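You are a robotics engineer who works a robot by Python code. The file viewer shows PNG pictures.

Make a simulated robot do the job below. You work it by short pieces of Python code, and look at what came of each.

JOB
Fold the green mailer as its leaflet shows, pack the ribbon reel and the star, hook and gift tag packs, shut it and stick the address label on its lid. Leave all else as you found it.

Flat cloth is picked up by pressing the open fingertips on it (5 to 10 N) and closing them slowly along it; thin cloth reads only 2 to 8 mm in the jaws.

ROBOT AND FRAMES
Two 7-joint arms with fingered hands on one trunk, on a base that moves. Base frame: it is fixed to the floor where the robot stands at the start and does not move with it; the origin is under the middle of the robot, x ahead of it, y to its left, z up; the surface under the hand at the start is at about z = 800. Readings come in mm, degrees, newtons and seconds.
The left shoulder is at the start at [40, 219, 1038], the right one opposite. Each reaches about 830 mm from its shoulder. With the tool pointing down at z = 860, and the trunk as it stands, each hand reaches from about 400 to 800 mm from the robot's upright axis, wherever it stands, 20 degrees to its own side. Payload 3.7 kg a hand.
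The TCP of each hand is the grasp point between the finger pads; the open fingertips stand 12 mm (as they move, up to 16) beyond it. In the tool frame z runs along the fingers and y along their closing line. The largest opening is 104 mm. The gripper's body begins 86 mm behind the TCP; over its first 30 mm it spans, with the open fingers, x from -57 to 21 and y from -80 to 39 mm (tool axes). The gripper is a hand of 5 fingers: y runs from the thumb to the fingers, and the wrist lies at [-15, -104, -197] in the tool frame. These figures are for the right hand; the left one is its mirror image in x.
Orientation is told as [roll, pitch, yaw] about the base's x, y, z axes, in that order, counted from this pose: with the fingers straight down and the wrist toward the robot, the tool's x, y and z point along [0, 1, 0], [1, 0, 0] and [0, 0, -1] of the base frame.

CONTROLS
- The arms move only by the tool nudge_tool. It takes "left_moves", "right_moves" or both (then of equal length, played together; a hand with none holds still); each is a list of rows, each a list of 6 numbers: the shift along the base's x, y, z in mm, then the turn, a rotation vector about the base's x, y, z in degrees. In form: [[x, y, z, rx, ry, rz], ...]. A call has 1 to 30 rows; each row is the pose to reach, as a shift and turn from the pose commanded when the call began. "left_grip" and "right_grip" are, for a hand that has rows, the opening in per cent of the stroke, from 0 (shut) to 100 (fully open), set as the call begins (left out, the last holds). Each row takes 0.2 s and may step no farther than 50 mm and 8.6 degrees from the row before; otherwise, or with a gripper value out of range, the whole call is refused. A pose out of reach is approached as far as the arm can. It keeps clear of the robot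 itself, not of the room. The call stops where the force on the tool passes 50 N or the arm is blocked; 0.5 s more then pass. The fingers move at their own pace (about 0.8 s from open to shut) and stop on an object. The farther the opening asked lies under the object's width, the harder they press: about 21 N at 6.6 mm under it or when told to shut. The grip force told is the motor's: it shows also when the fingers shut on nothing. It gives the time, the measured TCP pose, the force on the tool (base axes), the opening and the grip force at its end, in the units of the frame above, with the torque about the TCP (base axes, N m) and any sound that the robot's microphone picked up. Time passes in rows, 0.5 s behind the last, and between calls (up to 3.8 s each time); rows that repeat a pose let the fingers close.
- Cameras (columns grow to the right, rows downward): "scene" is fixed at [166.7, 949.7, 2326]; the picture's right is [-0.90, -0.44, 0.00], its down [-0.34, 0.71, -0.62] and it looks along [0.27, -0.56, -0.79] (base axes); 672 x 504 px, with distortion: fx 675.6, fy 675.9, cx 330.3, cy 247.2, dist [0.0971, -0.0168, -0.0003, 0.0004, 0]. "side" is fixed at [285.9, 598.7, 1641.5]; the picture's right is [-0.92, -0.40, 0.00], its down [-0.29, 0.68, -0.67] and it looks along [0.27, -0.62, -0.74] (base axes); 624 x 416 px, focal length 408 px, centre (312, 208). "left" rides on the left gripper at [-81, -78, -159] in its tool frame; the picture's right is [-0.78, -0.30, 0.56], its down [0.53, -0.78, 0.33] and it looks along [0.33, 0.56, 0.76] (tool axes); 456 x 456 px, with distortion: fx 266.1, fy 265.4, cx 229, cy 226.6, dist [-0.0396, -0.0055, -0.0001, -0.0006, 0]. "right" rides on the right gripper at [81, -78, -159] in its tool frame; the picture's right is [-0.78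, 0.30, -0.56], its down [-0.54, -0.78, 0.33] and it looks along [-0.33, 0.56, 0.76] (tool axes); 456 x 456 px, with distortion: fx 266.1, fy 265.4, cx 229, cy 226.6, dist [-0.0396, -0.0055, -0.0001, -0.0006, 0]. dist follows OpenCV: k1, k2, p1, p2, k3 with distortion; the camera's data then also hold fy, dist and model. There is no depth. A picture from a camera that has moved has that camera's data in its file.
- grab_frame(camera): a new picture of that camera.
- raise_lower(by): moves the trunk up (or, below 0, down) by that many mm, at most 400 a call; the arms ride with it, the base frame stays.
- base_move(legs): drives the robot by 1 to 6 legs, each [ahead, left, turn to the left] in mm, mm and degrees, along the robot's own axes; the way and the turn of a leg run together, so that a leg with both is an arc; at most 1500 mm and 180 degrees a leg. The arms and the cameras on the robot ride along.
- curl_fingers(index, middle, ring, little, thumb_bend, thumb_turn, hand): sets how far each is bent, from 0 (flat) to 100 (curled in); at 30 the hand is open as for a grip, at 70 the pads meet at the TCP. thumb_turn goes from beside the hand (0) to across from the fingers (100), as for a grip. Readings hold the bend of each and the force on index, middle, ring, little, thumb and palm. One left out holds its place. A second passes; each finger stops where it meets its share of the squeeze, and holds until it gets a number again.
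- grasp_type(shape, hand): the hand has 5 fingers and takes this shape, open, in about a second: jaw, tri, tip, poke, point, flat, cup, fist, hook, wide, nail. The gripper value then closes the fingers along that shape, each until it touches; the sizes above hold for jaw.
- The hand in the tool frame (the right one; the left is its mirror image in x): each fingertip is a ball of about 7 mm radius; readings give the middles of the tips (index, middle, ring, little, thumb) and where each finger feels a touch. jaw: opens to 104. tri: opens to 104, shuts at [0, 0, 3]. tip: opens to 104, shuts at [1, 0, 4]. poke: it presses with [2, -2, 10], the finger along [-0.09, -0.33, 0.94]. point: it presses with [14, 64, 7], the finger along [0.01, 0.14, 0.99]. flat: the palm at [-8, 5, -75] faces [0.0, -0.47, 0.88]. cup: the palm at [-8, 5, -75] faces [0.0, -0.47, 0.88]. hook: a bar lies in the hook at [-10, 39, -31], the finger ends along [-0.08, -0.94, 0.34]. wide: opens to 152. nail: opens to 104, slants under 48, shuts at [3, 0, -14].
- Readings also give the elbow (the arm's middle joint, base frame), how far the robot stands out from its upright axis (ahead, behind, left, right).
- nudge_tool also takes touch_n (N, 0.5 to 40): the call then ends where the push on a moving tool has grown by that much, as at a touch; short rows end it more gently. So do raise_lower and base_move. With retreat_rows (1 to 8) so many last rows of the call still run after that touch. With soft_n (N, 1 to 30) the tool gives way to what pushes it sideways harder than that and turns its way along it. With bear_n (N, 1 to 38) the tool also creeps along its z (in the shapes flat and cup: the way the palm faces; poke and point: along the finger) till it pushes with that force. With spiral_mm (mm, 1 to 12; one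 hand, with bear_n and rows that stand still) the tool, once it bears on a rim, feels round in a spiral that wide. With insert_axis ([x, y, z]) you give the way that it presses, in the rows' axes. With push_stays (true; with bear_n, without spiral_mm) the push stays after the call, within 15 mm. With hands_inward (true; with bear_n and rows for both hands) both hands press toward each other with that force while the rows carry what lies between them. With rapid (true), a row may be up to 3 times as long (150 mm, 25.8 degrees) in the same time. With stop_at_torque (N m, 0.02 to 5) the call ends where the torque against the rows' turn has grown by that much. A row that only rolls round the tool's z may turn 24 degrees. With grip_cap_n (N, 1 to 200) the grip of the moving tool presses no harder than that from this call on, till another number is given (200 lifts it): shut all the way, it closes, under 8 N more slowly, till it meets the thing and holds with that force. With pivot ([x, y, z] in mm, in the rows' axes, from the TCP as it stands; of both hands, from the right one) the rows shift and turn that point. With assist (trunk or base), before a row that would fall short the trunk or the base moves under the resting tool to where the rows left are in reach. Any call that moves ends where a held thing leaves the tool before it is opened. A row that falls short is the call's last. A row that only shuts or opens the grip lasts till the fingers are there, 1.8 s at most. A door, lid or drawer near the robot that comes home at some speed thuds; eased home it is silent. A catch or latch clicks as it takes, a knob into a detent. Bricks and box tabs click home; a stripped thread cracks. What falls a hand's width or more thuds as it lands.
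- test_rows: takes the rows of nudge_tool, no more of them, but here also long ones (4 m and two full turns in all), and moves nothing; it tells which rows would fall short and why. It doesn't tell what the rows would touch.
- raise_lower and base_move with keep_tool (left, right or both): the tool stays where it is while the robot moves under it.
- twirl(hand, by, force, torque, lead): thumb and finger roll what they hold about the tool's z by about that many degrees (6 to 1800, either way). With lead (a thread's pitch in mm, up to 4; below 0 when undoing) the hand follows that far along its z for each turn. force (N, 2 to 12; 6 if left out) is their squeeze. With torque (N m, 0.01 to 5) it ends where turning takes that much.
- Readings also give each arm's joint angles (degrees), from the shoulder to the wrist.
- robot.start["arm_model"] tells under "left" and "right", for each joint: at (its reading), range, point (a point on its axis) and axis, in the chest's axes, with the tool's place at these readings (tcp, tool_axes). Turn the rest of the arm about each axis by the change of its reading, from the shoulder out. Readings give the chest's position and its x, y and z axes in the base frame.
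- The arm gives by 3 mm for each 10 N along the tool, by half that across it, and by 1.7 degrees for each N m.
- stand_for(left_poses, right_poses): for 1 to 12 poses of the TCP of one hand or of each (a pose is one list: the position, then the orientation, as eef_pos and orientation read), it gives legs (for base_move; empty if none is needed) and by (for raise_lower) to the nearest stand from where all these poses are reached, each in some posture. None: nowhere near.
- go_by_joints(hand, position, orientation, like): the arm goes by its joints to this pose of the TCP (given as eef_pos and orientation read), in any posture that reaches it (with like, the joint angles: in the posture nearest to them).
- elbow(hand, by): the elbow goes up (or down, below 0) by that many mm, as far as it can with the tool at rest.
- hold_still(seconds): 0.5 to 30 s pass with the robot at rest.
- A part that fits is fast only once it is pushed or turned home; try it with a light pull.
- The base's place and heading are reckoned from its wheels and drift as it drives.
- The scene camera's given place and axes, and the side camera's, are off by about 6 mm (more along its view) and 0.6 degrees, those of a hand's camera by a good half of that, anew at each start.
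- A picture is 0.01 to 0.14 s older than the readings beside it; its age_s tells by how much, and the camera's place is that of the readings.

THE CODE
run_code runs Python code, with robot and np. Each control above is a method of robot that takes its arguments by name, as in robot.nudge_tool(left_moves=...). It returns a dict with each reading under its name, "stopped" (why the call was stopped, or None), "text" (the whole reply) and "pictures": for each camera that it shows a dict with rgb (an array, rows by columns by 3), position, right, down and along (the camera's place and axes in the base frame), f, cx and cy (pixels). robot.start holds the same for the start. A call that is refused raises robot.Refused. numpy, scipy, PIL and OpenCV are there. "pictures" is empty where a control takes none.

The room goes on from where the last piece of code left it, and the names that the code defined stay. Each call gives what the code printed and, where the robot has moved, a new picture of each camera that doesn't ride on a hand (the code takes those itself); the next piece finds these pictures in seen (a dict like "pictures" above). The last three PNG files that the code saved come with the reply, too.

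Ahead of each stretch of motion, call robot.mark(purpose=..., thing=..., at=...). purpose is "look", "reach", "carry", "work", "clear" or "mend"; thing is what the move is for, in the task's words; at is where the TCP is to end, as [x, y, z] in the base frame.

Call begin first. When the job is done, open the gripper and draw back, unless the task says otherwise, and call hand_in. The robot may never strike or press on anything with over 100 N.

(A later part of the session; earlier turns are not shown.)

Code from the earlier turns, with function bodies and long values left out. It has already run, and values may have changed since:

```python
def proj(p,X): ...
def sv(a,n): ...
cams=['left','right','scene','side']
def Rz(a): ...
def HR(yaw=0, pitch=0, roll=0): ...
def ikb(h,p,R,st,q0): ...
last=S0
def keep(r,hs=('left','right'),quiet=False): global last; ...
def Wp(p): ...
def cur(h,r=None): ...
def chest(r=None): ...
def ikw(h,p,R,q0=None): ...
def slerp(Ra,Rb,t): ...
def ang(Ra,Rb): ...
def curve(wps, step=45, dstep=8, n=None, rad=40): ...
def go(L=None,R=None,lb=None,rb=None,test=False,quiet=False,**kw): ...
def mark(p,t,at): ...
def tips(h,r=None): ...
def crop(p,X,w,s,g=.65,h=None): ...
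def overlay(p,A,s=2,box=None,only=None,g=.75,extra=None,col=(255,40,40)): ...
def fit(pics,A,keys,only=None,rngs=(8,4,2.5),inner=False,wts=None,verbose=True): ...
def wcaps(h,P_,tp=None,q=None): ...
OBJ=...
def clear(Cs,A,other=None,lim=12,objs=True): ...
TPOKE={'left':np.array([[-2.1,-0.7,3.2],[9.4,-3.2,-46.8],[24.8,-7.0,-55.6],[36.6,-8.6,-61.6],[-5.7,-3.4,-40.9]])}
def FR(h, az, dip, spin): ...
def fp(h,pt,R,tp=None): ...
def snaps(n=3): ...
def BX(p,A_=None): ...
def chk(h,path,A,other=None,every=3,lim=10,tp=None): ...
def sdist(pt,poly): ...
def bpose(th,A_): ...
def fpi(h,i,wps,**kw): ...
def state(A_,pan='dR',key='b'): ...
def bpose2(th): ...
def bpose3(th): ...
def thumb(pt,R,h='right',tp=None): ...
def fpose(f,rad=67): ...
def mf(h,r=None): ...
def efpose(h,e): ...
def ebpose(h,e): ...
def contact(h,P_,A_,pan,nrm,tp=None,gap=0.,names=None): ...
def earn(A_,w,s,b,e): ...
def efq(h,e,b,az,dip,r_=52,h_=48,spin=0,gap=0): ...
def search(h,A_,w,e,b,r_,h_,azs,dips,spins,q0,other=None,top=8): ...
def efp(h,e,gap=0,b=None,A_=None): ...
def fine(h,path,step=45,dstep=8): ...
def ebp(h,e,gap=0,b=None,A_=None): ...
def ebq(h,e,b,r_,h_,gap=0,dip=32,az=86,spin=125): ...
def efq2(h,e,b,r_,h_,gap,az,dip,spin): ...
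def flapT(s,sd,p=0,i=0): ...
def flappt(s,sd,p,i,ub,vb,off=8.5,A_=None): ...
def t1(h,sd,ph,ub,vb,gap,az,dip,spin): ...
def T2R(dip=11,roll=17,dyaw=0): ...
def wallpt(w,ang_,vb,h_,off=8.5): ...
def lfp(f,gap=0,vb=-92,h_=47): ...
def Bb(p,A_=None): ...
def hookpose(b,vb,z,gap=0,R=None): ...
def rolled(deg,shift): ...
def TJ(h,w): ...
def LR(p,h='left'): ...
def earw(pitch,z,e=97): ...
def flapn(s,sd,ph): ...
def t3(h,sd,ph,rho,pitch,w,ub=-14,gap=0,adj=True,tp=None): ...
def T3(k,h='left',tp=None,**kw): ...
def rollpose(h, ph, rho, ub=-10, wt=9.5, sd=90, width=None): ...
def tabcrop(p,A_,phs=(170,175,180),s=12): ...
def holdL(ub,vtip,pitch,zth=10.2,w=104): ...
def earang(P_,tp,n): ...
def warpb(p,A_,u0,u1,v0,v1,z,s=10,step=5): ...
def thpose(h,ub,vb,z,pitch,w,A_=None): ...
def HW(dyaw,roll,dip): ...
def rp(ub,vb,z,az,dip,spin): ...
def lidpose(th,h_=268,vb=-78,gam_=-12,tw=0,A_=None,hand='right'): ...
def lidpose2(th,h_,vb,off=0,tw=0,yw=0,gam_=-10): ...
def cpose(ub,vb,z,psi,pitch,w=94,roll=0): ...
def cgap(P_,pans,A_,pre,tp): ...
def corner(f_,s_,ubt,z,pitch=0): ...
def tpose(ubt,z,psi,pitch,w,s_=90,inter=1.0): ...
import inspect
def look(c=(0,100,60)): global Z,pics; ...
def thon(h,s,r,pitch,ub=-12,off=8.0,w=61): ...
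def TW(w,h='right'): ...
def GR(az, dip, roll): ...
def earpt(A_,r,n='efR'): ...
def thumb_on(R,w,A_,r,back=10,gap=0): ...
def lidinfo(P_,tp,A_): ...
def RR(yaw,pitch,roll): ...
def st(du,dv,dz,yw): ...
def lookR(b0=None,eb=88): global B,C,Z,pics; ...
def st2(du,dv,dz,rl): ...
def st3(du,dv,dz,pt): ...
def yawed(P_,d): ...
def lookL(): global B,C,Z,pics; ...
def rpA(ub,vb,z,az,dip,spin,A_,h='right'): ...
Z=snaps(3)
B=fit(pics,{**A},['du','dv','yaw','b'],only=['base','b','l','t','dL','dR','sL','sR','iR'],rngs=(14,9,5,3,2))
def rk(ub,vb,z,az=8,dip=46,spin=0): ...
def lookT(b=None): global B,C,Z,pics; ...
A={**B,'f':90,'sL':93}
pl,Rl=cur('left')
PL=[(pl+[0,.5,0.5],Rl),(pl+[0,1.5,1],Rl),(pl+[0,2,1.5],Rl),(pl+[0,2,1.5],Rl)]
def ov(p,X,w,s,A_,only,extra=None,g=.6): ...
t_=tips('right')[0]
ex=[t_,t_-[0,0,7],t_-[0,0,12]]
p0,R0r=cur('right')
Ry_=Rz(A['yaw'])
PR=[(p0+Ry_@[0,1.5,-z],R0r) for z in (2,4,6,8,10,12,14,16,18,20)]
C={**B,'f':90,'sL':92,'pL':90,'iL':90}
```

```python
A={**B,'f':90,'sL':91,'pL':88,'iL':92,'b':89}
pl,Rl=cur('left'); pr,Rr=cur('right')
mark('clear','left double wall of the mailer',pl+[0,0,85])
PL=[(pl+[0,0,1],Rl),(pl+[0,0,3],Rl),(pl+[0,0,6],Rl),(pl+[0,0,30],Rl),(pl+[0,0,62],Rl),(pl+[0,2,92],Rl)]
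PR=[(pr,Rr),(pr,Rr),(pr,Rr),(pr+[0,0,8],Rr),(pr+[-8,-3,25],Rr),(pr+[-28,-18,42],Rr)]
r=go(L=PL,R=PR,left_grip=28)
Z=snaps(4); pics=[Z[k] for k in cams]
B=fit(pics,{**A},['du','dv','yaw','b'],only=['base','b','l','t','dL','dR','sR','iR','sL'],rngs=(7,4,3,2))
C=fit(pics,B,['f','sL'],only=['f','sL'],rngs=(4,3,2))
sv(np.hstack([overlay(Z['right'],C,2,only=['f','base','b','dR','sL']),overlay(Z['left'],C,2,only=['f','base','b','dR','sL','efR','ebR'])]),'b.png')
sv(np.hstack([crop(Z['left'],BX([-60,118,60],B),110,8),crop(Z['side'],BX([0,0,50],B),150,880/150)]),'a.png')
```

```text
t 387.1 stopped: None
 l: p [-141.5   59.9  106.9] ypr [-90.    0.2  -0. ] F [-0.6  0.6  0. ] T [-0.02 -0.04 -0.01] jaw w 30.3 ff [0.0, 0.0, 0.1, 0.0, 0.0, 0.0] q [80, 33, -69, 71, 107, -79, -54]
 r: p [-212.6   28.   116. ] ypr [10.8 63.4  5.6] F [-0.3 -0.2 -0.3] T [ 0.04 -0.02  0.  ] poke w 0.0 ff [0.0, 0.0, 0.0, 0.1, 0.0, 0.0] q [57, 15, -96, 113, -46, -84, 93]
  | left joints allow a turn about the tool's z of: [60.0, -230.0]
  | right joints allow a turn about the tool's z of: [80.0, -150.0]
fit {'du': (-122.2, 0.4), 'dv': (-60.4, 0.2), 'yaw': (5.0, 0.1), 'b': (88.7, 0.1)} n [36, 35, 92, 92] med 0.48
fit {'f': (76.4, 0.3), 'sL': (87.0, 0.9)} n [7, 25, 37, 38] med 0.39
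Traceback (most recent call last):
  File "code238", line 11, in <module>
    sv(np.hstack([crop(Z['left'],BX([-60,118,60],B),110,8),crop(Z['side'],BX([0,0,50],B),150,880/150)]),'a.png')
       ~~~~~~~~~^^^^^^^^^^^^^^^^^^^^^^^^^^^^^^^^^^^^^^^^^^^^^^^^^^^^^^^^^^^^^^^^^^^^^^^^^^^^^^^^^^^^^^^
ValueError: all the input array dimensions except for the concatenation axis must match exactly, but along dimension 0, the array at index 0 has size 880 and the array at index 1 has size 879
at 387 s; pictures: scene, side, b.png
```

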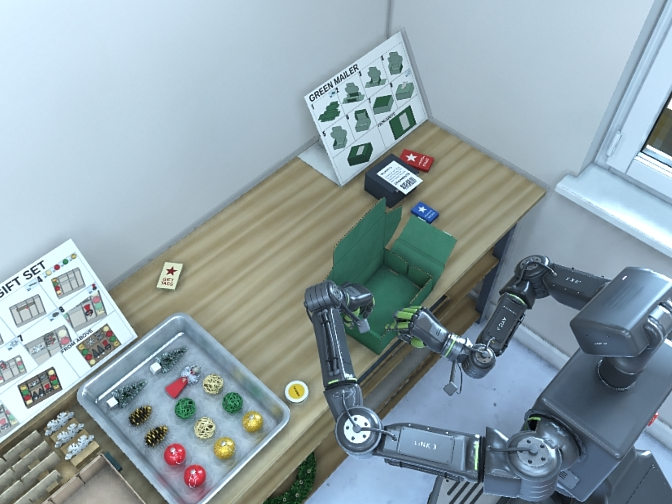

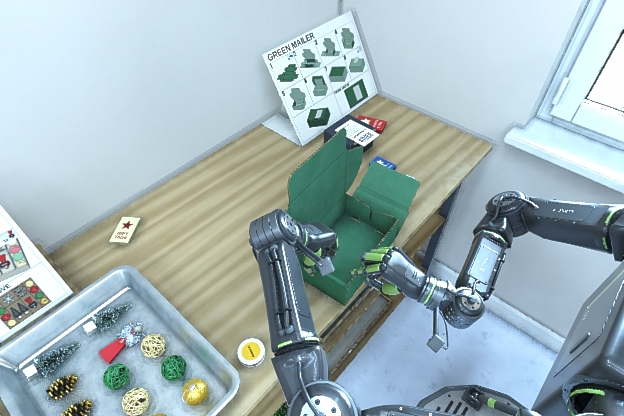

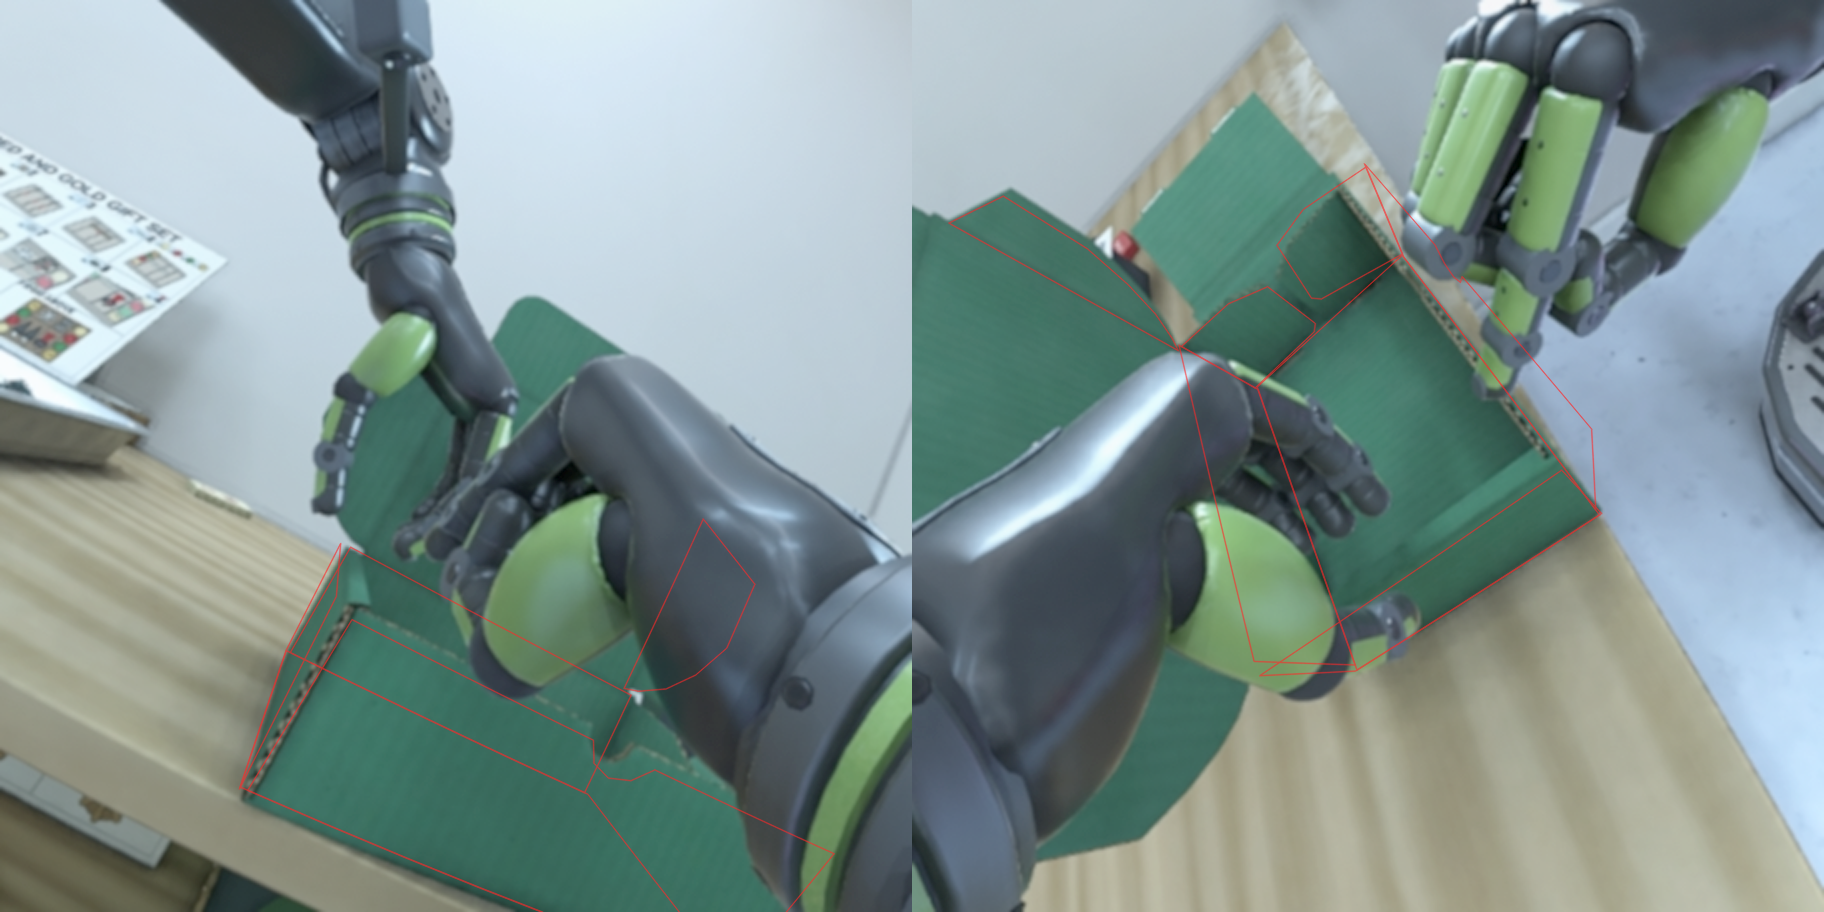

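```python
C=fit(pics,{**B,'f':89.5,'sL':90},['l','dR','sR'],only=['l','t','dR','sR','iR'],rngs=(4,3,2))
A={**C,'f':89.5,'efR':86,'ebR':86,'pR':1,'iR':1}
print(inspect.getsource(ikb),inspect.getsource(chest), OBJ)
tpR=TJ('right',62)
KS=[(46,0,60,52,-12,12),(46,0,60,52,-12,0),(56,0,60,49,-12,0),(70,0,59,46,-12,0),(82,4,58,44,-12,0),(90,18,57,43,-12,0),(90,42,56,42,-12,0),(91,58,54,39,-12,0),(91,74,52,35,-12,0),(91,90,50,31,-12,0)]
KP=[T3(k,'right',tpR) for k in KS]
KP+=[rollpose('right',ph,rho,width=62,wt=8.5)[0] for ph,rho in[(102,54),(118,59)]]+[(BX([-14,-117.8,32]),LR(0,'right'))]
def lk(ub,vb,z,az,dip,spin=0,A_=None): return fp('left',BX([ub,vb,z],A_),FR('left',(A_ or A)['yaw']+az,dip,spin),TPOKE['left'][0])
LP=[lk(-5,45,10,-35,62),lk(-62,-113,87,-8,46)]
for stand in[(-688,-58,0,291),(-600,-100,0,291),(-580,-130,-8,291),(-600,-150,0,291)]:
    q=last['right_joint angles']; o=[]
    for P_ in KP:
        q,e,m=ikb('right',*P_,stand,q)[:3]; o.append('e%.0f m%.0f q4=%.0f'%(e,m,q[3]))
    q=last['left_joint angles']; o2=[]
    for P_ in LP:
        q,e,m=ikb('left',*P_,stand,q)[:3]; o2.append('e%.0f m%.0f'%(e,m)+str(q.round().tolist()))
    print(stand,o,o2)
for k,P_ in zip(KS,KP): print(k,P_[0].round(),np.array([Bb(t,A) for t in (tpR@P_[1].T+P_[0])[[1,4]]]).round().tolist(),clear(wcaps('right',P_,tpR),{**A,'sR':k[0],'pR':k[1]/2,'iR':k[1]/2},lim=10))
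```

```text
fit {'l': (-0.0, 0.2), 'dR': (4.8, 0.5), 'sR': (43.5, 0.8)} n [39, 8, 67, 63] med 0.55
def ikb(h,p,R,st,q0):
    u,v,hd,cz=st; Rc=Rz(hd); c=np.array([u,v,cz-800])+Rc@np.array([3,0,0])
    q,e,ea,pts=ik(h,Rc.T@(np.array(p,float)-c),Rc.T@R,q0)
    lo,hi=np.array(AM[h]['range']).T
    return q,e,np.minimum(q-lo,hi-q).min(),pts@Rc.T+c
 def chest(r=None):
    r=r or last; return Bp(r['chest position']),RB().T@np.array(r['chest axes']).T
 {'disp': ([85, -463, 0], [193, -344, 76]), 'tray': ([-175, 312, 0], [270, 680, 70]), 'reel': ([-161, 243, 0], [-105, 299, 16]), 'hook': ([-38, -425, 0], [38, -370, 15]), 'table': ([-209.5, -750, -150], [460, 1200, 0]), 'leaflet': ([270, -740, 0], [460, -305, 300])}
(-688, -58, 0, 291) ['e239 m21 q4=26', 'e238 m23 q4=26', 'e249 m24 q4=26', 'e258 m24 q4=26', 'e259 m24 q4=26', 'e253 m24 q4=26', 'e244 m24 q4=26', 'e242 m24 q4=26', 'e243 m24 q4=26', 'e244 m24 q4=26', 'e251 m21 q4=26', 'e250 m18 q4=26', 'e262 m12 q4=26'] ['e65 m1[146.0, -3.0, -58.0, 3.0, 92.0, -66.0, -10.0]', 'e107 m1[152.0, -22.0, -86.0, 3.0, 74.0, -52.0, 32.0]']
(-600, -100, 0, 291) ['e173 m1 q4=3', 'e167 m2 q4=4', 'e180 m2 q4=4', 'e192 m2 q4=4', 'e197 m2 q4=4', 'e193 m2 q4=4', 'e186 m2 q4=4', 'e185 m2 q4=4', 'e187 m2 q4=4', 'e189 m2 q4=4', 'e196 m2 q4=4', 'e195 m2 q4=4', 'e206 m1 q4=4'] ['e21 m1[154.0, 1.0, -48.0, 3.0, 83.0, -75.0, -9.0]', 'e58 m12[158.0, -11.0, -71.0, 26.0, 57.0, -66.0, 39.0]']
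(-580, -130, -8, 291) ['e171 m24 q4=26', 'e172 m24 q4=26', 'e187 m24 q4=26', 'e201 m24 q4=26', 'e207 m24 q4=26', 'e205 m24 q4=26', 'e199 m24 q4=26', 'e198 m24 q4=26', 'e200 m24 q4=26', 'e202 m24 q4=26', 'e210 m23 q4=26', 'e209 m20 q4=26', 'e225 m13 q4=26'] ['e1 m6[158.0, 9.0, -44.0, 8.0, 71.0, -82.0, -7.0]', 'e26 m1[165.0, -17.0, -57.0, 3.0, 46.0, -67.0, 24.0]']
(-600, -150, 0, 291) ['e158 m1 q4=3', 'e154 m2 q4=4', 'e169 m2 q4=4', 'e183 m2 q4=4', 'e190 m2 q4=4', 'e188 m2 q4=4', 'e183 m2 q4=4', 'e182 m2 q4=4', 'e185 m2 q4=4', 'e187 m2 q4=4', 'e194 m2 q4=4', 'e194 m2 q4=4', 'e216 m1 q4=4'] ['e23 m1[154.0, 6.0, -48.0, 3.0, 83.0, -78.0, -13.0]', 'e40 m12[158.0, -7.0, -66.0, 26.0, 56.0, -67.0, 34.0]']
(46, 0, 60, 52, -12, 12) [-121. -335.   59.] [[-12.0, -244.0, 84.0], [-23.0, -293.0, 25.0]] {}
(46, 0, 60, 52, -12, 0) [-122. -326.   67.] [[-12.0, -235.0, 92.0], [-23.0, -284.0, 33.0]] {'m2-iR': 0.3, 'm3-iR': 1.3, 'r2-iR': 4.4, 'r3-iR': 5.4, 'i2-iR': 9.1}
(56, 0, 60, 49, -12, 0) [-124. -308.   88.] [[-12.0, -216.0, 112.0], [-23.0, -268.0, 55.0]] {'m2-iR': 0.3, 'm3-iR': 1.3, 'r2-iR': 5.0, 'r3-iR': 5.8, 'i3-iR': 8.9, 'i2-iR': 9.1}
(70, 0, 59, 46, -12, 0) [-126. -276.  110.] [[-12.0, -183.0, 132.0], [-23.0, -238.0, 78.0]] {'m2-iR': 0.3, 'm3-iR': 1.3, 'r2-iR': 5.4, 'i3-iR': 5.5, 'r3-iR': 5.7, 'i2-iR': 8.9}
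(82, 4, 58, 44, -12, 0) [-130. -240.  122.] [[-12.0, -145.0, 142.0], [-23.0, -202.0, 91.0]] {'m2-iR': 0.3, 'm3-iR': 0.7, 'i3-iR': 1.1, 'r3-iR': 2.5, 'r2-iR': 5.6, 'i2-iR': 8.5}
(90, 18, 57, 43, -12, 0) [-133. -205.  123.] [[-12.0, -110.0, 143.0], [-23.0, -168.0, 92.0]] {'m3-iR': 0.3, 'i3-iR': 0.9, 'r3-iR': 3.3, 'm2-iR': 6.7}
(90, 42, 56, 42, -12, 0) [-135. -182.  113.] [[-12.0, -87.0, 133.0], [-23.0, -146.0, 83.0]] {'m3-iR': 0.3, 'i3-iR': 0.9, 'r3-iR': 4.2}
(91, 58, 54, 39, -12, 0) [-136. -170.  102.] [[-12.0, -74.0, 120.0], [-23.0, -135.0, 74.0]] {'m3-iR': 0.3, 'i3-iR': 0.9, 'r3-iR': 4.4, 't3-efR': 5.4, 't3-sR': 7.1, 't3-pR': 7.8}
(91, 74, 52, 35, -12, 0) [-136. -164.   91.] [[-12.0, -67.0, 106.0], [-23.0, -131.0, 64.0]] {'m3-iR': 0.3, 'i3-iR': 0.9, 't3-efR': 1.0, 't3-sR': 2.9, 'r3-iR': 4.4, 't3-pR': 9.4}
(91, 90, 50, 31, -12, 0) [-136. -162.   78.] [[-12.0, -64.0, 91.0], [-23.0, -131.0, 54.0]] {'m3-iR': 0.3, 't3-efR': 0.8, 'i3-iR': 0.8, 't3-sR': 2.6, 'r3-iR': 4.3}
at 387 s; pictures: none, as the robot has not moved
```

```python
for stand in[(-688,-58,0,1091),(-600,-100,0,1091),(-600,-150,0,1091),(-630,-130,0,1091)]:
    q=np.array([54,53,-65,124,33,-56,102.]); o=[]
    for P_ in KP:
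        q,e,m=ikb('right',*P_,stand,q)[:3]; o.append('e%.0f m%.0f q4=%.0f'%(e,m,q[3]))
    q=last['left_joint angles']; o2=[]
    for P_ in LP:
        q,e,m=ikb('left',*P_,stand,q)[:3]; o2.append('e%.0f m%.0f'%(e,m)+str(q.round().tolist()))
    print(stand,o,o2)
Z=snaps(8); pics=[Z[k] for k in cams]
for ps in (pics,[Z['side'],Z['scene']],[Z['left']]):
    fit(ps,{**A,'dR':1},['l','dR','dL'],only=['l','t','dR','dL'],rngs=(3,2))
fit(pics,{**A,'sR':46},['sR'],only=['sR','iR'],rngs=(3,2))
A0={**A,'dR':0,'sR':46.5}
sv(np.hstack([ov(Z['left'],BX([70,-150,130],A),150,6,A0,['dR','iR','sR','l']),ov(Z['side'],BX([70,-150,150],A),100,9,A0,['dR','iR','sR','l','t'])]),'a.png')
```

```text
(-688, -58, 0, 1091) ['e36 m13 q4=26', 'e32 m12 q4=26', 'e20 m12 q4=26', 'e0 m13 q4=24', 'e0 m25 q4=41', 'e0 m32 q4=49', 'e0 m36 q4=52', 'e0 m39 q4=54', 'e0 m41 q4=56', 'e0 m42 q4=57', 'e0 m44 q4=58', 'e0 m45 q4=58', 'e0 m43 q4=60'] ['e0 m42[19.0, 26.0, -34.0, 102.0, 24.0, -18.0, 12.0]', 'e116 m1[-13.0, -22.0, -21.0, 100.0, -19.0, 2.0, -22.0]']
(-600, -100, 0, 1091) ['e0 m24 q4=54', 'e0 m26 q4=58', 'e0 m32 q4=66', 'e0 m40 q4=74', 'e0 m46 q4=81', 'e0 m52 q4=84', 'e0 m56 q4=86', 'e0 m57 q4=87', 'e0 m56 q4=88', 'e0 m56 q4=88', 'e0 m55 q4=89', 'e0 m55 q4=89', 'e0 m45 q4=89'] ['e0 m24[2.0, 36.0, -27.0, 120.0, 18.0, -17.0, 18.0]', 'e55 m1[-32.0, -22.0, -32.0, 115.0, -4.0, 4.0, -36.0]']
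(-600, -150, 0, 1091) ['e0 m33 q4=63', 'e0 m35 q4=65', 'e0 m40 q4=72', 'e0 m47 q4=79', 'e0 m53 q4=84', 'e0 m57 q4=87', 'e0 m57 q4=87', 'e0 m56 q4=88', 'e0 m56 q4=88', 'e0 m55 q4=89', 'e0 m55 q4=89', 'e0 m56 q4=88', 'e0 m40 q4=87'] ['e0 m25[-4.0, 39.0, -18.0, 119.0, 49.0, -15.0, -10.0]', 'e20 m1[-30.0, -22.0, -28.0, 122.0, -25.0, -1.0, -9.0]']
(-630, -130, 0, 1091) ['e0 m24 q4=47', 'e0 m26 q4=51', 'e0 m33 q4=59', 'e0 m40 q4=68', 'e0 m47 q4=73', 'e0 m52 q4=77', 'e0 m55 q4=78', 'e0 m57 q4=79', 'e0 m59 q4=79', 'e0 m59 q4=80', 'e0 m59 q4=80', 'e0 m58 q4=80', 'e0 m47 q4=79'] ['e0 m30[5.0, 38.0, -25.0, 114.0, 38.0, -15.0, 3.0]', 'e35 m1[-23.0, -22.0, -27.0, 116.0, -51.0, -2.0, 16.0]']
fit {'l': (-0.0, 0.1), 'dR': (4.8, 0.6), 'dL': (1.5, 2.0)} n [21, 9, 41, 38] med 0.5
fit {'l': (-0.2, 0.1), 'dR': (4.4, 0.6), 'dL': (11.5, 3.8)} n [36, 42] med 0.47
fit {'l': (1.0, 0.5), 'dR': (4.5, 1.0), 'dL': (-3.5, 2.1)} n [21] med 0.1
fit {'sR': (45.3, 0.8)} n [25, 0, 29, 27] med 0.55
at 387 s; pictures: a.png
```

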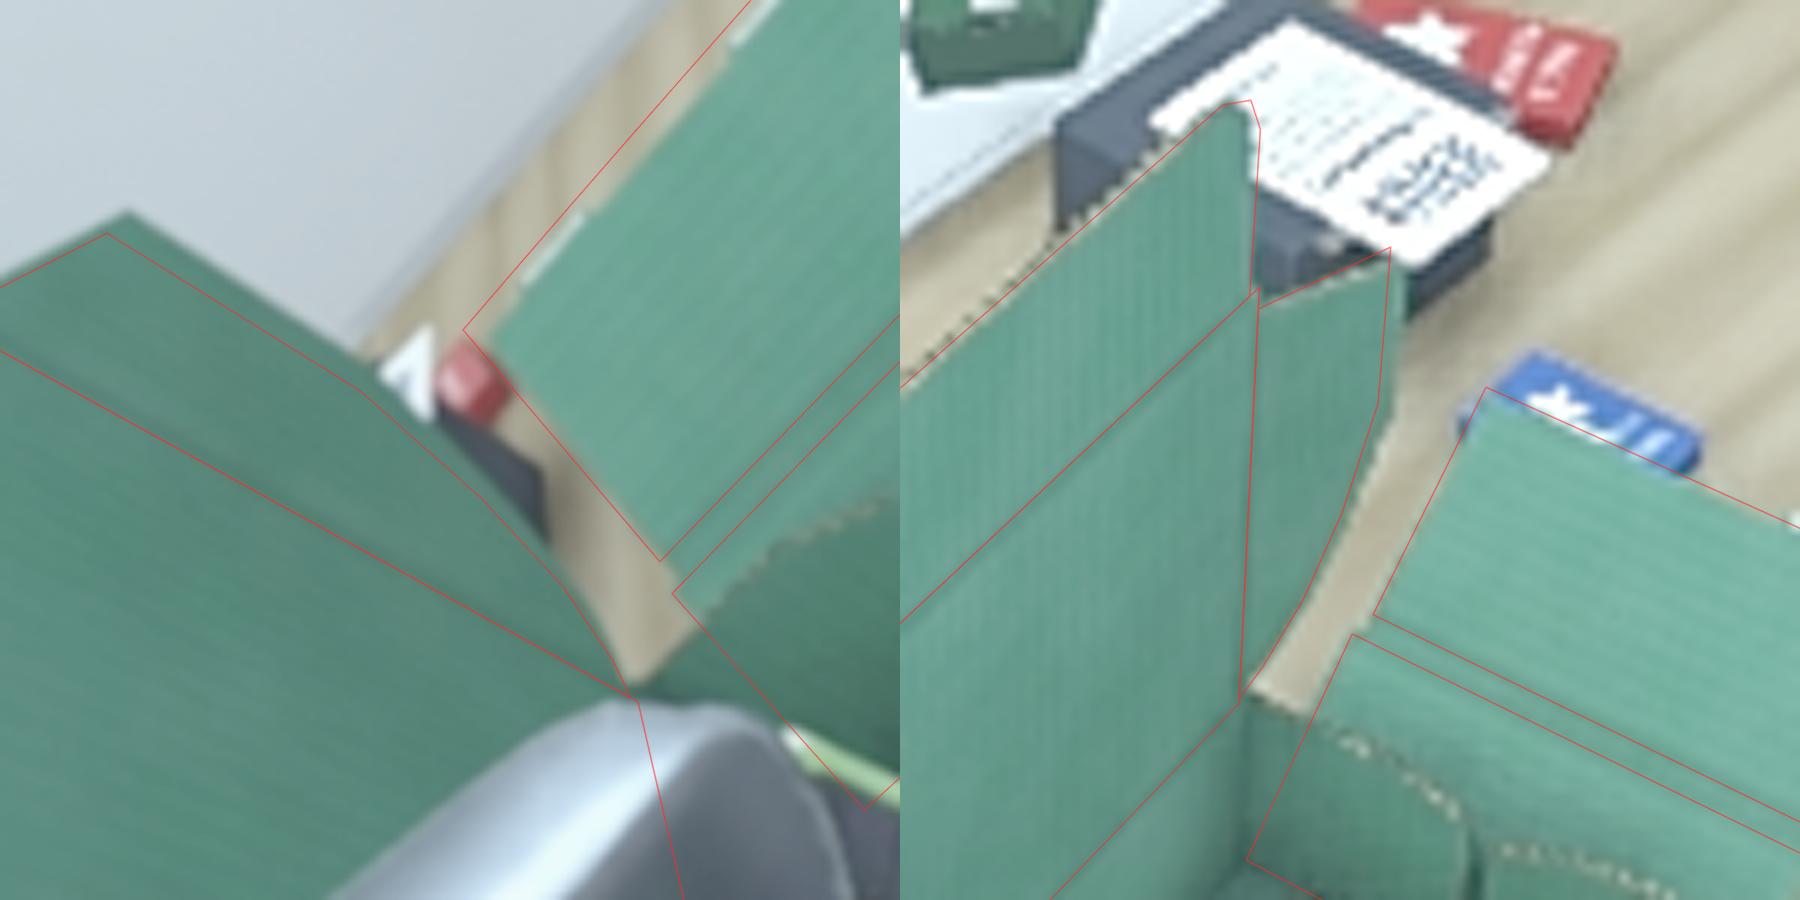

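```python
AF={**A,'sR':90,'pR':90,'iR':90,'efR':90,'ebR':90,'dR':3}
pin=(BX([2,-117.8,34]),LR(0,'right')); out=[]
for stand in[(-610,-170,0,1091),(-600,-190,-10,1091)]:
  qr=ikb('right',*pin,stand,np.array([70,35,-70,85,105,-70,55.]))[0]; RC=wcaps('right',pin,TJ('right',8))
  for az in (0,-20,-40,-60,-80):
    for dip in (35,45,55,65):
      for spin in (-90,-60,-30,0,30,60):
        P_=lk(-62,-114,87,az,dip,spin); best=None
        for q0 in ([20,26,-34,102,24,-18,12],[50,15,-90,105,-40,-70,-80],[70,35,-70,85,100,-70,-50]):
            q,e,m,_=ikb('left',*P_,stand,np.array(q0,float))
            if e<1 and (best is None or m>best[0]): best=(m,q)
        if best is None or best[0]<12: continue
        c=clear([k for k in wcaps('left',P_,TPOKE['left']) if k[0]!='i3'],AF,RC,lim=25)
        out.append((min(c.values()),stand[2],az,dip,spin,round(best[0]),best[1].round().tolist(),list(c.items())[:2]))
out.sort(key=lambda x:-x[0])
for o in out[:20]: print(o)
```

```text
(16.4, -10, -40, 65, -90, 13, [120.0, -9.0, -130.0, 121.0, 81.0, -99.0, -159.0], [('i2-pR', 16.4), ('i2-iR', 16.4)])
(13.8, 0, -40, 65, -60, 16, [9.0, -7.0, -52.0, 124.0, -57.0, -86.0, 68.0], [('t2-f', 13.8), ('t2-sR', 14.4)])
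(11.8, 0, -40, 55, -60, 20, [6.0, -2.0, -54.0, 124.0, -62.0, -78.0, 81.0], [('t2-f', 11.8), ('t2-sR', 12.4)])
(11.6, 0, -20, 65, -30, 19, [8.0, -1.0, -54.0, 125.0, -57.0, -79.0, 61.0], [('t2-f', 11.6), ('t2-sR', 12.3)])
(11.6, -10, -20, 55, -60, 13, [-0.0, -10.0, -49.0, 121.0, -86.0, -91.0, 86.0], [('t2-sR', 11.6), ('t2-f', 12.3)])
(11.2, -10, 0, 65, -30, 13, [2.0, -10.0, -49.0, 122.0, -83.0, -90.0, 65.0], [('t2-sR', 11.2), ('t2-f', 11.9)])
(11.0, 0, -60, 55, -90, 14, [9.0, -9.0, -49.0, 126.0, -52.0, -91.0, 81.0], [('r1-f', 11.0), ('r2-f', 11.3)])
(10.9, 0, 0, 65, 0, 17, [9.0, 1.0, -54.0, 127.0, -53.0, -75.0, 48.0], [('t2-f', 10.9), ('t2-sR', 12.2)])
(9.6, 0, 0, 65, 60, 14, [46.0, 40.0, -61.0, 130.0, 26.0, -47.0, 19.0], [('t2-f', 9.6), ('t3-f', 11.4)])
(9.2, 0, -20, 45, -60, 12, [5.0, -11.0, -58.0, 108.0, -87.0, -88.0, 101.0], [('t2-sR', 9.2), ('t2-f', 10.2)])
(9.2, -10, -20, 45, -60, 16, [-2.0, -7.0, -50.0, 118.0, -91.0, -87.0, 99.0], [('t2-sR', 9.2), ('t2-f', 10.2)])
(9.0, 0, -20, 55, -30, 21, [5.0, 3.0, -56.0, 123.0, -68.0, -70.0, 74.0], [('t2-f', 9.0), ('t2-sR', 9.6)])
(8.4, 0, -20, 65, 60, 25, [58.0, 46.0, -70.0, 119.0, 72.0, -28.0, -21.0], [('l1-OTHER', 8.4), ('l2-OTHER', 8.4)])
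(8.4, -10, -20, 65, 60, 14, [48.0, 64.0, -61.0, 130.0, 67.0, -24.0, -15.0], [('l1-OTHER', 8.4), ('l2-OTHER', 8.4)])
(8.2, 0, 0, 55, -30, 13, [7.0, -10.0, -58.0, 109.0, -85.0, -86.0, 79.0], [('t2-sR', 8.2), ('t2-f', 9.3)])
(8.2, -10, 0, 55, -30, 17, [-1.0, -6.0, -51.0, 119.0, -91.0, -85.0, 77.0], [('t2-sR', 8.2), ('t2-f', 9.3)])
(8.1, 0, 0, 55, 0, 20, [7.0, 6.0, -58.0, 124.0, -65.0, -68.0, 59.0], [('t2-f', 8.1), ('t2-sR', 9.4)])
(8.1, 0, -40, 45, 60, 36, [73.0, 49.0, -93.0, 108.0, -10.0, 24.0, 45.0], [('t2-f', 8.1), ('t3-f', 9.9)])
(8.1, -10, -40, 45, 60, 26, [63.0, 67.0, -85.0, 118.0, -10.0, 22.0, 43.0], [('t2-f', 8.1), ('t3-f', 9.9)])
(8.0, 0, -40, 55, -30, 13, [-0.0, 10.0, -43.0, 131.0, -41.0, -47.0, 60.0], [('t2-f', 8.0), ('t3-f', 9.8)])
at 387 s; pictures: none, as the robot has not moved
```

```python
print(chest()[0], np.degrees(np.arctan2(chest()[1][1,0],chest()[1][0,0])))
q=np.array([54,53,-65,124,33,-56,102.])
for P_ in KP[::3]:
    q,e,m,pts=ikb('right',*P_,(-610,-168,0,1091),q); print(q.round(),pts[3].round(),pts[5].round())
mark('reach','right side flap of the mailer',cur('right')[0]+[78,-110,0])
r=keep(robot.base_move(legs=[[78,-110,0]],keep_tool='left'))
keep(robot.grasp_type(shape='poke',hand='left'),quiet=True); print(last['left_fingertips'],chest()[0])
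Z=snaps(3); pics=[Z[k] for k in cams]
B1=fit([Z['side'],Z['scene']],A,['du','dv','yaw'],rngs=(5,3,2),only=['base','b','l','t','dL','f','sR','iR','sL'])
B2=fit([Z['left'],Z['right']],A,['du','dv','yaw'],rngs=(7,4,2),only=['base','b','l','t','dL','f','sR','iR','sL'])
sv(np.hstack([overlay(Z['right'],B1,2,only=['f','base','b','dR','sR','l']),overlay(Z['left'],B1,2,only=['f','base','b','dR','sL','sR'])]),'b.png')
```

```text
[-688.84168345  -56.60353905  292.2       ] -0.2791099569563254
[ 62.  47. -78.  61. -11.  80.  73.] [-362. -604.  187.] [ -87. -552.   98.]
[ 66.  48. -75.  77. -20.  66.  87.] [-358. -609.  206.] [ -93. -488.  172.]
[ 70.  40. -77.  85. -28.  52.  96.] [-328. -576.  207.] [-101. -390.  190.]
[ 74.  36. -84.  85. -39.  48. 105.] [-311. -558.  220.] [-105. -351.  194.]
[ 86.  27. -96.  83. -66.  55. 131.] [-278. -513.  269.] [-102. -282.  229.]
t 390.5 stopped: None
 l: p [-141.    59.7  106.5] ypr [-90.    0.2  -0. ] F [-0.7 -0.4  0.1] T [-0.01  0.02 -0.04] jaw w 30.3 ff [0.0, 0.0, 0.1, 0.1, 0.0, 0.0] q [76, 56, -66, 91, 113, -81, -56]
 r: p [-135.3  -81.6  115.7] ypr [10.8 63.4  5.7] F [-0.1 -0.3 -0.2] T [ 0.04  0.   -0.01] poke w 0.0 ff [0.1, 0.0, 0.0, 0.0, 0.0, 0.1] q [57, 15, -95, 114, -45, -84, 93]
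[[-1.4, 2.1, 3.9], [9.1, -2.9, -43.3], [24.8, -7.3, -49.5], [37.8, -9.8, -55.4], [-11.7, -1.8, -37.4]] [-611.75246424 -167.49421622  288.8       ]
fit {'du': (-122.1, 0.2), 'dv': (-59.5, 0.3), 'yaw': (5.6, 0.1)} n [102, 90] med 0.24
fit {'du': (-121.9, 0.3), 'dv': (-62.5, 0.3), 'yaw': (5.3, 0.2)} n [60, 35] med 0.35
at 392 s; pictures: scene, side, b.png
```

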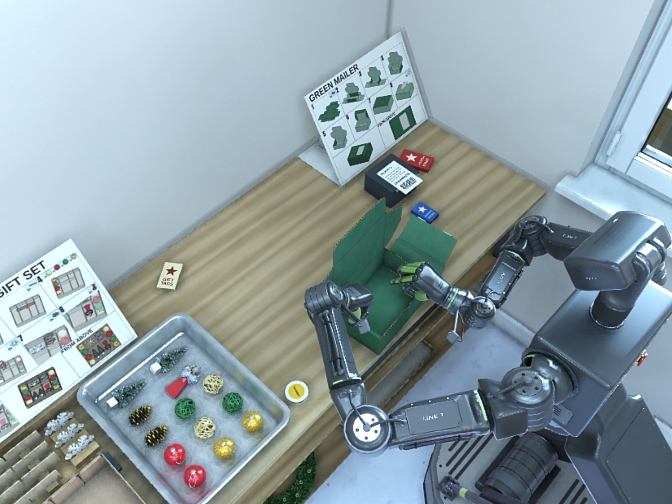

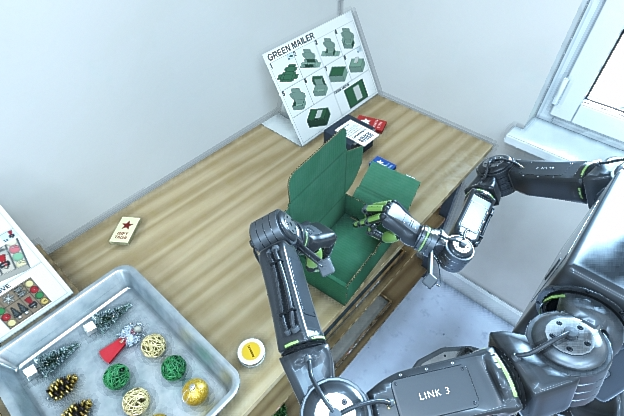

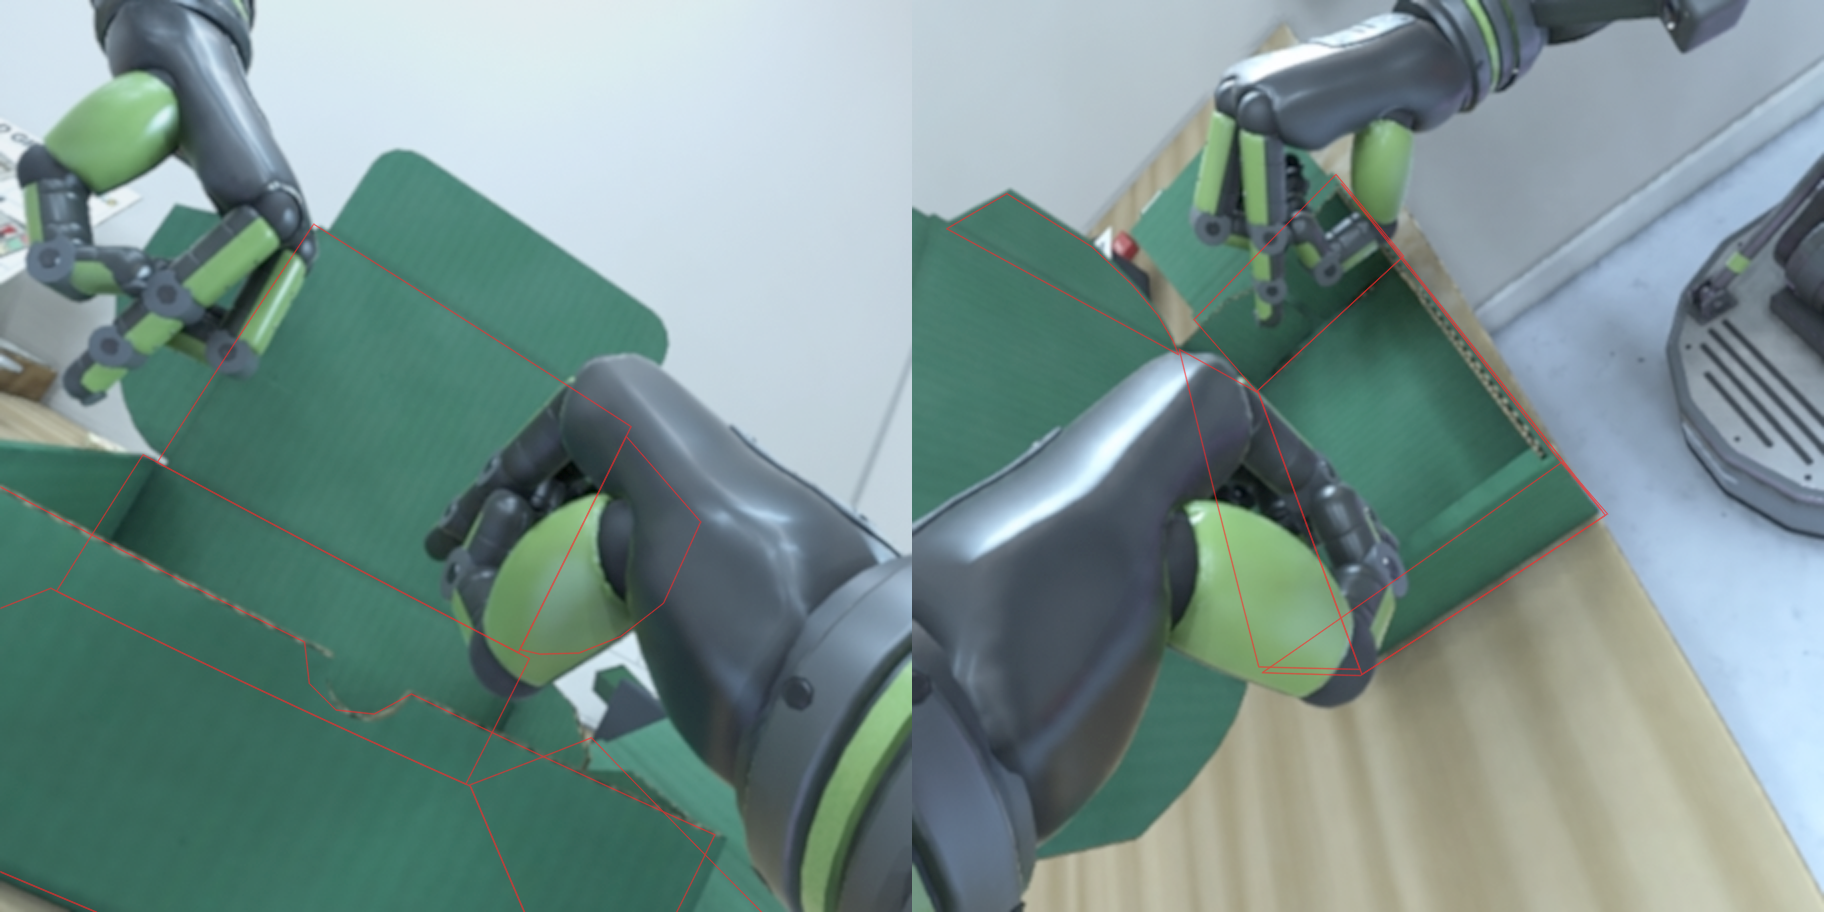

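```python
A={**A,'du':-122,'dv':-61,'yaw':5.4,'sR':46,'dR':4.5}
topL=lk(-62,-114,87,-30,55,60)
for o in[(-40,70,60),(-60,70,30),(-70,75,20),(-90,80,0),(-30,65,60)]:
    P_=lk(-10,42,10,*o); q,e,m,_=ikw('left',*P_)
    print(o,round(ang(P_[1],cur('left')[1])),round(ang(P_[1],topL[1])),round(m),q.round(),clear([k for k in wcaps('left',P_,TPOKE['left'],q) if k[0]!='i3'],A,lim=25))
q,e,m,_=ikw('left',*topL); print(q.round(),e,m,clear([k for k in wcaps('left',topL,TPOKE['left']) if k[0]!='i3'],{**A,'sR':90,'pR':90,'iR':90},wcaps('right',(BX([2,-117.8,34]),LR(0,'right')),TJ('right',8)),lim=25))
KS[0]=(46,0,60,52,-12,32)
KP=[T3(k,'right',tpR) for k in KS]
w1=(np.array([-205,-135,175.]),HR(20,55,3)); w2=(np.array([-235,-290,170.]),HR(55,48,0)); w3=(np.array([-160,-372,90.]),HR(88,50,0))
PR=curve([cur('right'),w1,w2,w3,KP[0]],step=42,dstep=8,rad=60); print(len(PR))
chk('right',PR,A,[cur('left')],every=1,lim=25)
print(clear(wcaps('right',KP[0],TJ('right',104)),A,lim=25))
```

```text
(-40, 70, 60) 32 18 36 [ 36.  39. -29.  83. 111. -79. -86.] {'t1-pL': -17.8, 't1-iL': -17.8, 't1-sL': -10.0, 't1-efL': -9.7, 'cuff-sL': -4.4, 'cuff-pL': -4.4, 't2-iL': -2.1}
(-60, 70, 30) 37 20 38 [ 29.  35. -19.  83. 110. -77. -79.] {'t1-iL': -18.6, 't1-efL': -16.6, 't1-sL': -16.6, 't1-pL': -12.8, 'palm-sL': -7.4, 'palm-pL': -7.4, 'palm-iL': -6.4}
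(-70, 75, 20) 33 25 37 [ 33.  37. -24.  81. 110. -78. -74.] {'t1-iL': -18.5, 't1-pL': -17.2, 't1-sL': -13.0, 't1-efL': -12.8, 't2-iL': -4.1, 'palm-pL': -3.5, 'palm-sL': -3.4}
(-90, 80, 0) 30 31 36 [ 38.  38. -30.  79. 111. -79. -69.] {'t1-pL': -15.0, 't1-iL': -15.0, 't1-sL': -7.7, 't1-efL': -7.2, 'cuff-sL': -6.1, 'cuff-pL': -6.1, 't1-ebL': -3.5}
(-30, 65, 60) 35 10 47 [ 26.  40. -21.  93. 106. -68. -83.] {'t1-iL': -18.9, 't1-pL': -15.5, 't1-efL': -13.9, 't1-sL': -10.9, 'palm-pL': -4.9, 'palm-iL': -4.6, 'palm-sL': -4.2}
[ 43.  41. -52. 114.  93. -35. -59.] 1.9394042374125577e-13 29.92009751115789 {'t2-f': 8.1, 't3-f': 9.9, 'l2-OTHER': 10.9, 'l3-OTHER': 11.9, 'r2-OTHER': 12.1, 'r3-OTHER': 13.1, 'i2-f': 14.9}
12
r 0 [-162. -103.  138.] e0 m20 [30, 15, -67, 124, -47, -64, 65] {}
r 1 [-188. -127.  160.] e0 m9 [24, 16, -59, 135, -35, -63, 51] {}
r 2 [-207. -161.  171.] e8 m1 [23, 25, -51, 143, -19, -61, 45] {}
r 3 [-217. -198.  173.] e40 m1 [23, 41, -43, 143, -2, -50, 47] {}
r 4 [-224. -235.  172.] e31 m1 [22, 58, -37, 143, 13, -32, 49] {}
r 5 [-226. -268.  167.] e0 m3 [25, 73, -39, 141, 25, -11, 46] {}
r 6 [-220. -296.  156.] e0 m12 [50, 81, -66, 132, 7, 10, 67] {}
r 7 [-208. -319.  141.] e0 m24 [52, 79, -68, 120, -3, 27, 76] {}
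r 8 [-190. -339.  122.] e0 m38 [50, 73, -65, 106, -9, 43, 80] {}
r 9 [-171. -355.  102.] e0 m53 [51, 66, -64, 91, -13, 59, 81] {}
r 10 [-146. -360.   78.] e0 m40 [55, 55, -67, 73, -16, 75, 79] {}
r 11 [-119. -340.   54.] e0 m31 [59, 43, -71, 56, -16, 84, 76] {}
{'t3-table': -2.1, 'm2-iR': 9.8, 'm3-iR': 10.1, 'r3-iR': 12.2, 'i3-iR': 12.7, 'r2-iR': 15.3, 't2-table': 16.4}
at 392 s; pictures: none, as the robot has not moved
```

```python
anc=fp('left',BX([-10,25,10]),HR(A['yaw']-82,8,0),TPOKE['left'][0])
print(clear([k for k in wcaps('left',anc,TPOKE['left']) if k[0]!='i3'],A,lim=30))
pre=(KP[0][0]+[0,-2,16],KP[0][1])
w1=(np.array([-135,-140,185.]),HR(30,52,3)); w2=(np.array([-135,-290,190.]),HR(65,46,0)); w3=(np.array([-125,-368,120.]),HR(90,50,0))
PR=curve([cur('right'),w1,w2,w3,pre],step=42,dstep=8,rad=55); print(len(PR))
pl=cur('left'); a1=(anc[0]+[0,0,92],slerp(pl[1],anc[1],.8)); a2=(anc[0]+[0,0,6],anc[1])
PL=[pl]*2+curve([pl,a1,a2],n=len(PR)-2,rad=25)
chk('right',PR,A,PL,every=1,lim=25)
chk('left',PL,A,PR,every=2,lim=15)
print(clear(wcaps('right',pre,TJ('right',104)),A,lim=25))
print(go(L=PL,R=PR,test=True))
```

```text
{'i2-base': 14.8, 'cuff-pL': 16.1, 'cuff-iL': 16.1, 'i2-table': 17.5, 'cuff-sL': 19.4, 't2-base': 22.0, 't3-base': 23.8}
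11
r 0 [-135. -105.  142.] e0 m22 [38, 19, -68, 122, -38, -61, 70] {}
r 1 [-135. -129.  166.] e0 m16 [40, 25, -59, 128, -18, -56, 59] {}
r 2 [-135. -159.  181.] e0 m14 [44, 35, -55, 130, 0, -47, 55] {}
r 3 [-135. -193.  187.] e0 m15 [48, 47, -54, 129, 18, -33, 49] {}
r 4 [-135. -228.  188.] e0 m20 [59, 59, -64, 124, 40, -15, 36] {}
r 5 [-135. -263.  187.] e0 m27 [91, 66, -100, 117, 17, 9, 69] {}
r 6 [-133. -294.  178.] e0 m36 [78, 67, -86, 108, -9, 27, 91] {}
r 7 [-131. -322.  161.] e0 m47 [68, 65, -75, 97, -13, 45, 90] {}
r 8 [-128. -345.  138.] e0 m54 [63, 60, -70, 84, -14, 61, 87] {}
r 9 [-123. -358.  107.] e0 m39 [62, 53, -70, 69, -15, 76, 82] {}
r 10 [-119. -342.   70.] e0 m31 [61, 45, -71, 58, -16, 84, 77] {}
l 0 [-142.   58.  106.] e0 m33 [74, 55, -64, 90, 111, -82, -56] {}
l 2 [-140.   39.  106.] e0 m35 [72, 53, -61, 92, 110, -80, -52] {}
l 4 [-136.    1.  106.] e0 m40 [69, 50, -59, 95, 105, -75, -44] {}
l 6 [-133.  -33.   95.] e0 m44 [65, 47, -57, 97, 100, -71, -37] {}
l 8 [-132.  -37.   58.] e0 m46 [59, 47, -55, 98, 96, -67, -38] {}
l 10 [-132.  -37.   19.] e0 m47 [52, 46, -52, 97, 93, -64, -40] {'i3-base': 6.0, 'i3-table': 8.7}
{'m3-iR': 3.8, 'i3-iR': 4.3, 'r3-iR': 5.3, 't3-table': 13.9, 'm2-iR': 14.3, 'i2-iR': 18.0, 'r2-iR': 19.0}
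every row is in reach
left fingertips at the last pose, as now bent (base frame): [[456.0, 35.0, 817.0], [468.0, 45.0, 863.0], [484.0, 49.0, 868.0], [497.0, 51.0, 875.0], [446.0, 44.0, 857.0]]
right fingertips at the last pose, as now bent (base frame): [[373.0, -256.0, 868.0], [375.0, -298.0, 897.0], [390.0, -310.0, 898.0], [400.0, -319.0, 902.0], [362.0, -290.0, 893.0]]
at 392 s; pictures: scene, side
```

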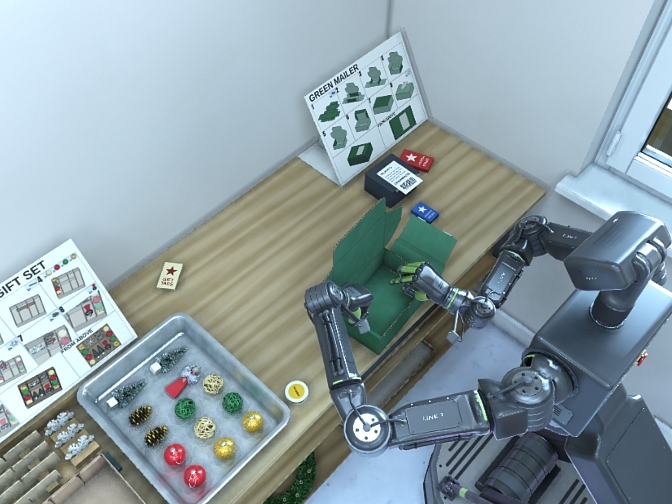

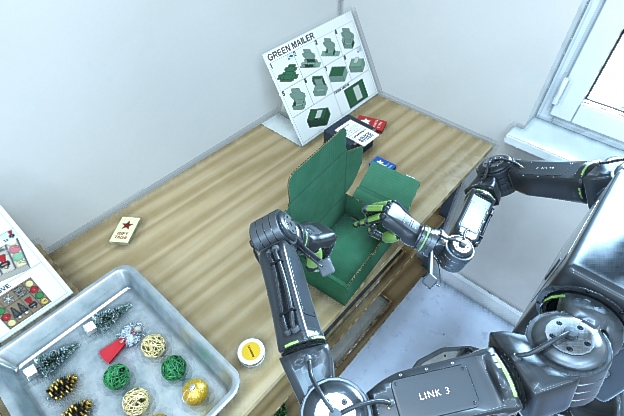

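```python
pre=(pre[0]+[0,-8,0],pre[1])
PR=curve([cur('right'),w1,w2,(w3[0]+[0,-4,0],w3[1]),pre],n=11,rad=55)
mark('reach','right side flap of the mailer',pre[0])
r=go(L=PL,R=PR)
mark('work','floor of the mailer',anc[0])
pl=cur('left')
r=go(L=[(pl[0]+[0,0,-3],pl[1])]+[(pl[0]+[0,0,-6],pl[1])]*3,bear_n=12,push_stays=True)
keep(robot.grasp_type(shape='jaw',hand='right'))
Z=snaps(3); pics=[Z[k] for k in cams]
B=fit(pics,A,['du','dv','yaw','b'],rngs=(5,3,2),only=['base','b','l','t','dL','f','sR','iR','sL'])
C=fit(pics,B,['sR','dR'],rngs=(5,3,2),only=['sR','iR','dR'])
sv(np.hstack([overlay(Z['right'],C,2,only=['f','base','b','dR','sR','iR','l']),overlay(Z['left'],C,2,only=['f','base','b','dR','iR','sR','efR','ebR'])]),'b.png')
```

```text
t 395.4 stopped: None
 l: p [-131.   -35.4   19.9] ypr [-76.5   7.8   0.3] F [-0.1 -0.1  0.5] T [ 0.01 -0.01  0.01] poke w 0.0 ff [0.1, 0.1, 0.0, 0.0, 0.0, 0.0] q [64, 51, -69, 97, 101, -55, -41]
 r: p [-118.3 -350.5   69.3] ypr [95.  51.9  0.6] F [-0.  -0.3  0.2] T [-0.03 -0.02 -0.02] poke w 0.0 ff [0.0, 0.0, 0.0, 0.0, 0.0, 0.0] q [70, 47, -90, 58, -3, 83, 70]
  | left joints allow a turn about the tool's z of: [150.0, -180.0]
  | right joints allow a turn about the tool's z of: [100.0, -50.0]
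t 396.6 stopped: None
 l: p [-129.2  -36.6   13.5] ypr [-76.3   8.5   0.1] F [-1.6 -1.9 13.5] T [-0.1   0.07 -0.03] poke w 0.0 ff [13.5, 0.1, 0.0, 0.1, 0.0, 0.1] q [62, 50, -69, 96, 102, -54, -43]
 r: p [-119.2 -349.8   69.5] ypr [94.9 52.1  0.6] F [-0.7 -0.5 -0.5] T [ 0.03 -0.    0.01] poke w 0.0 ff [0.0, 0.1, 0.1, 0.0, 0.1, 0.0] q [70, 46, -90, 58, -3, 84, 70]
  | left joints allow a turn about the tool's z of: [140.0, -180.0]
t 397.5 stopped: None
 l: p [-129.8  -36.2   13.2] ypr [-76.3   8.5   0.1] F [-1.9 -1.  13.4] T [-0.11  0.07  0.01] poke w 0.0 ff [13.4, 0.0, 0.1, 0.0, 0.0, 0.0] q [62, 50, -69, 96, 102, -54, -43]
 r: p [-119.4 -349.5   69.8] ypr [95.  52.1  0.6] F [-0.1 -0.3 -0.2] T [ 0.01 -0.02  0.  ] jaw w 96.9 ff [0.0, 0.0, 0.0, 0.0, 0.1, 0.0] q [70, 46, -90, 58, -3, 84, 70]
fit {'du': (-121.9, 0.1), 'dv': (-61.3, 0.2), 'yaw': (5.4, 0.1), 'b': (88.7, 0.1)} n [68, 52, 110, 103] med 0.26
fit {'sR': (43.5, 0.3), 'dR': (6.1, 0.5)} n [24, 1, 33, 33] med 0.27
at 398 s; pictures: scene, side, b.png
```

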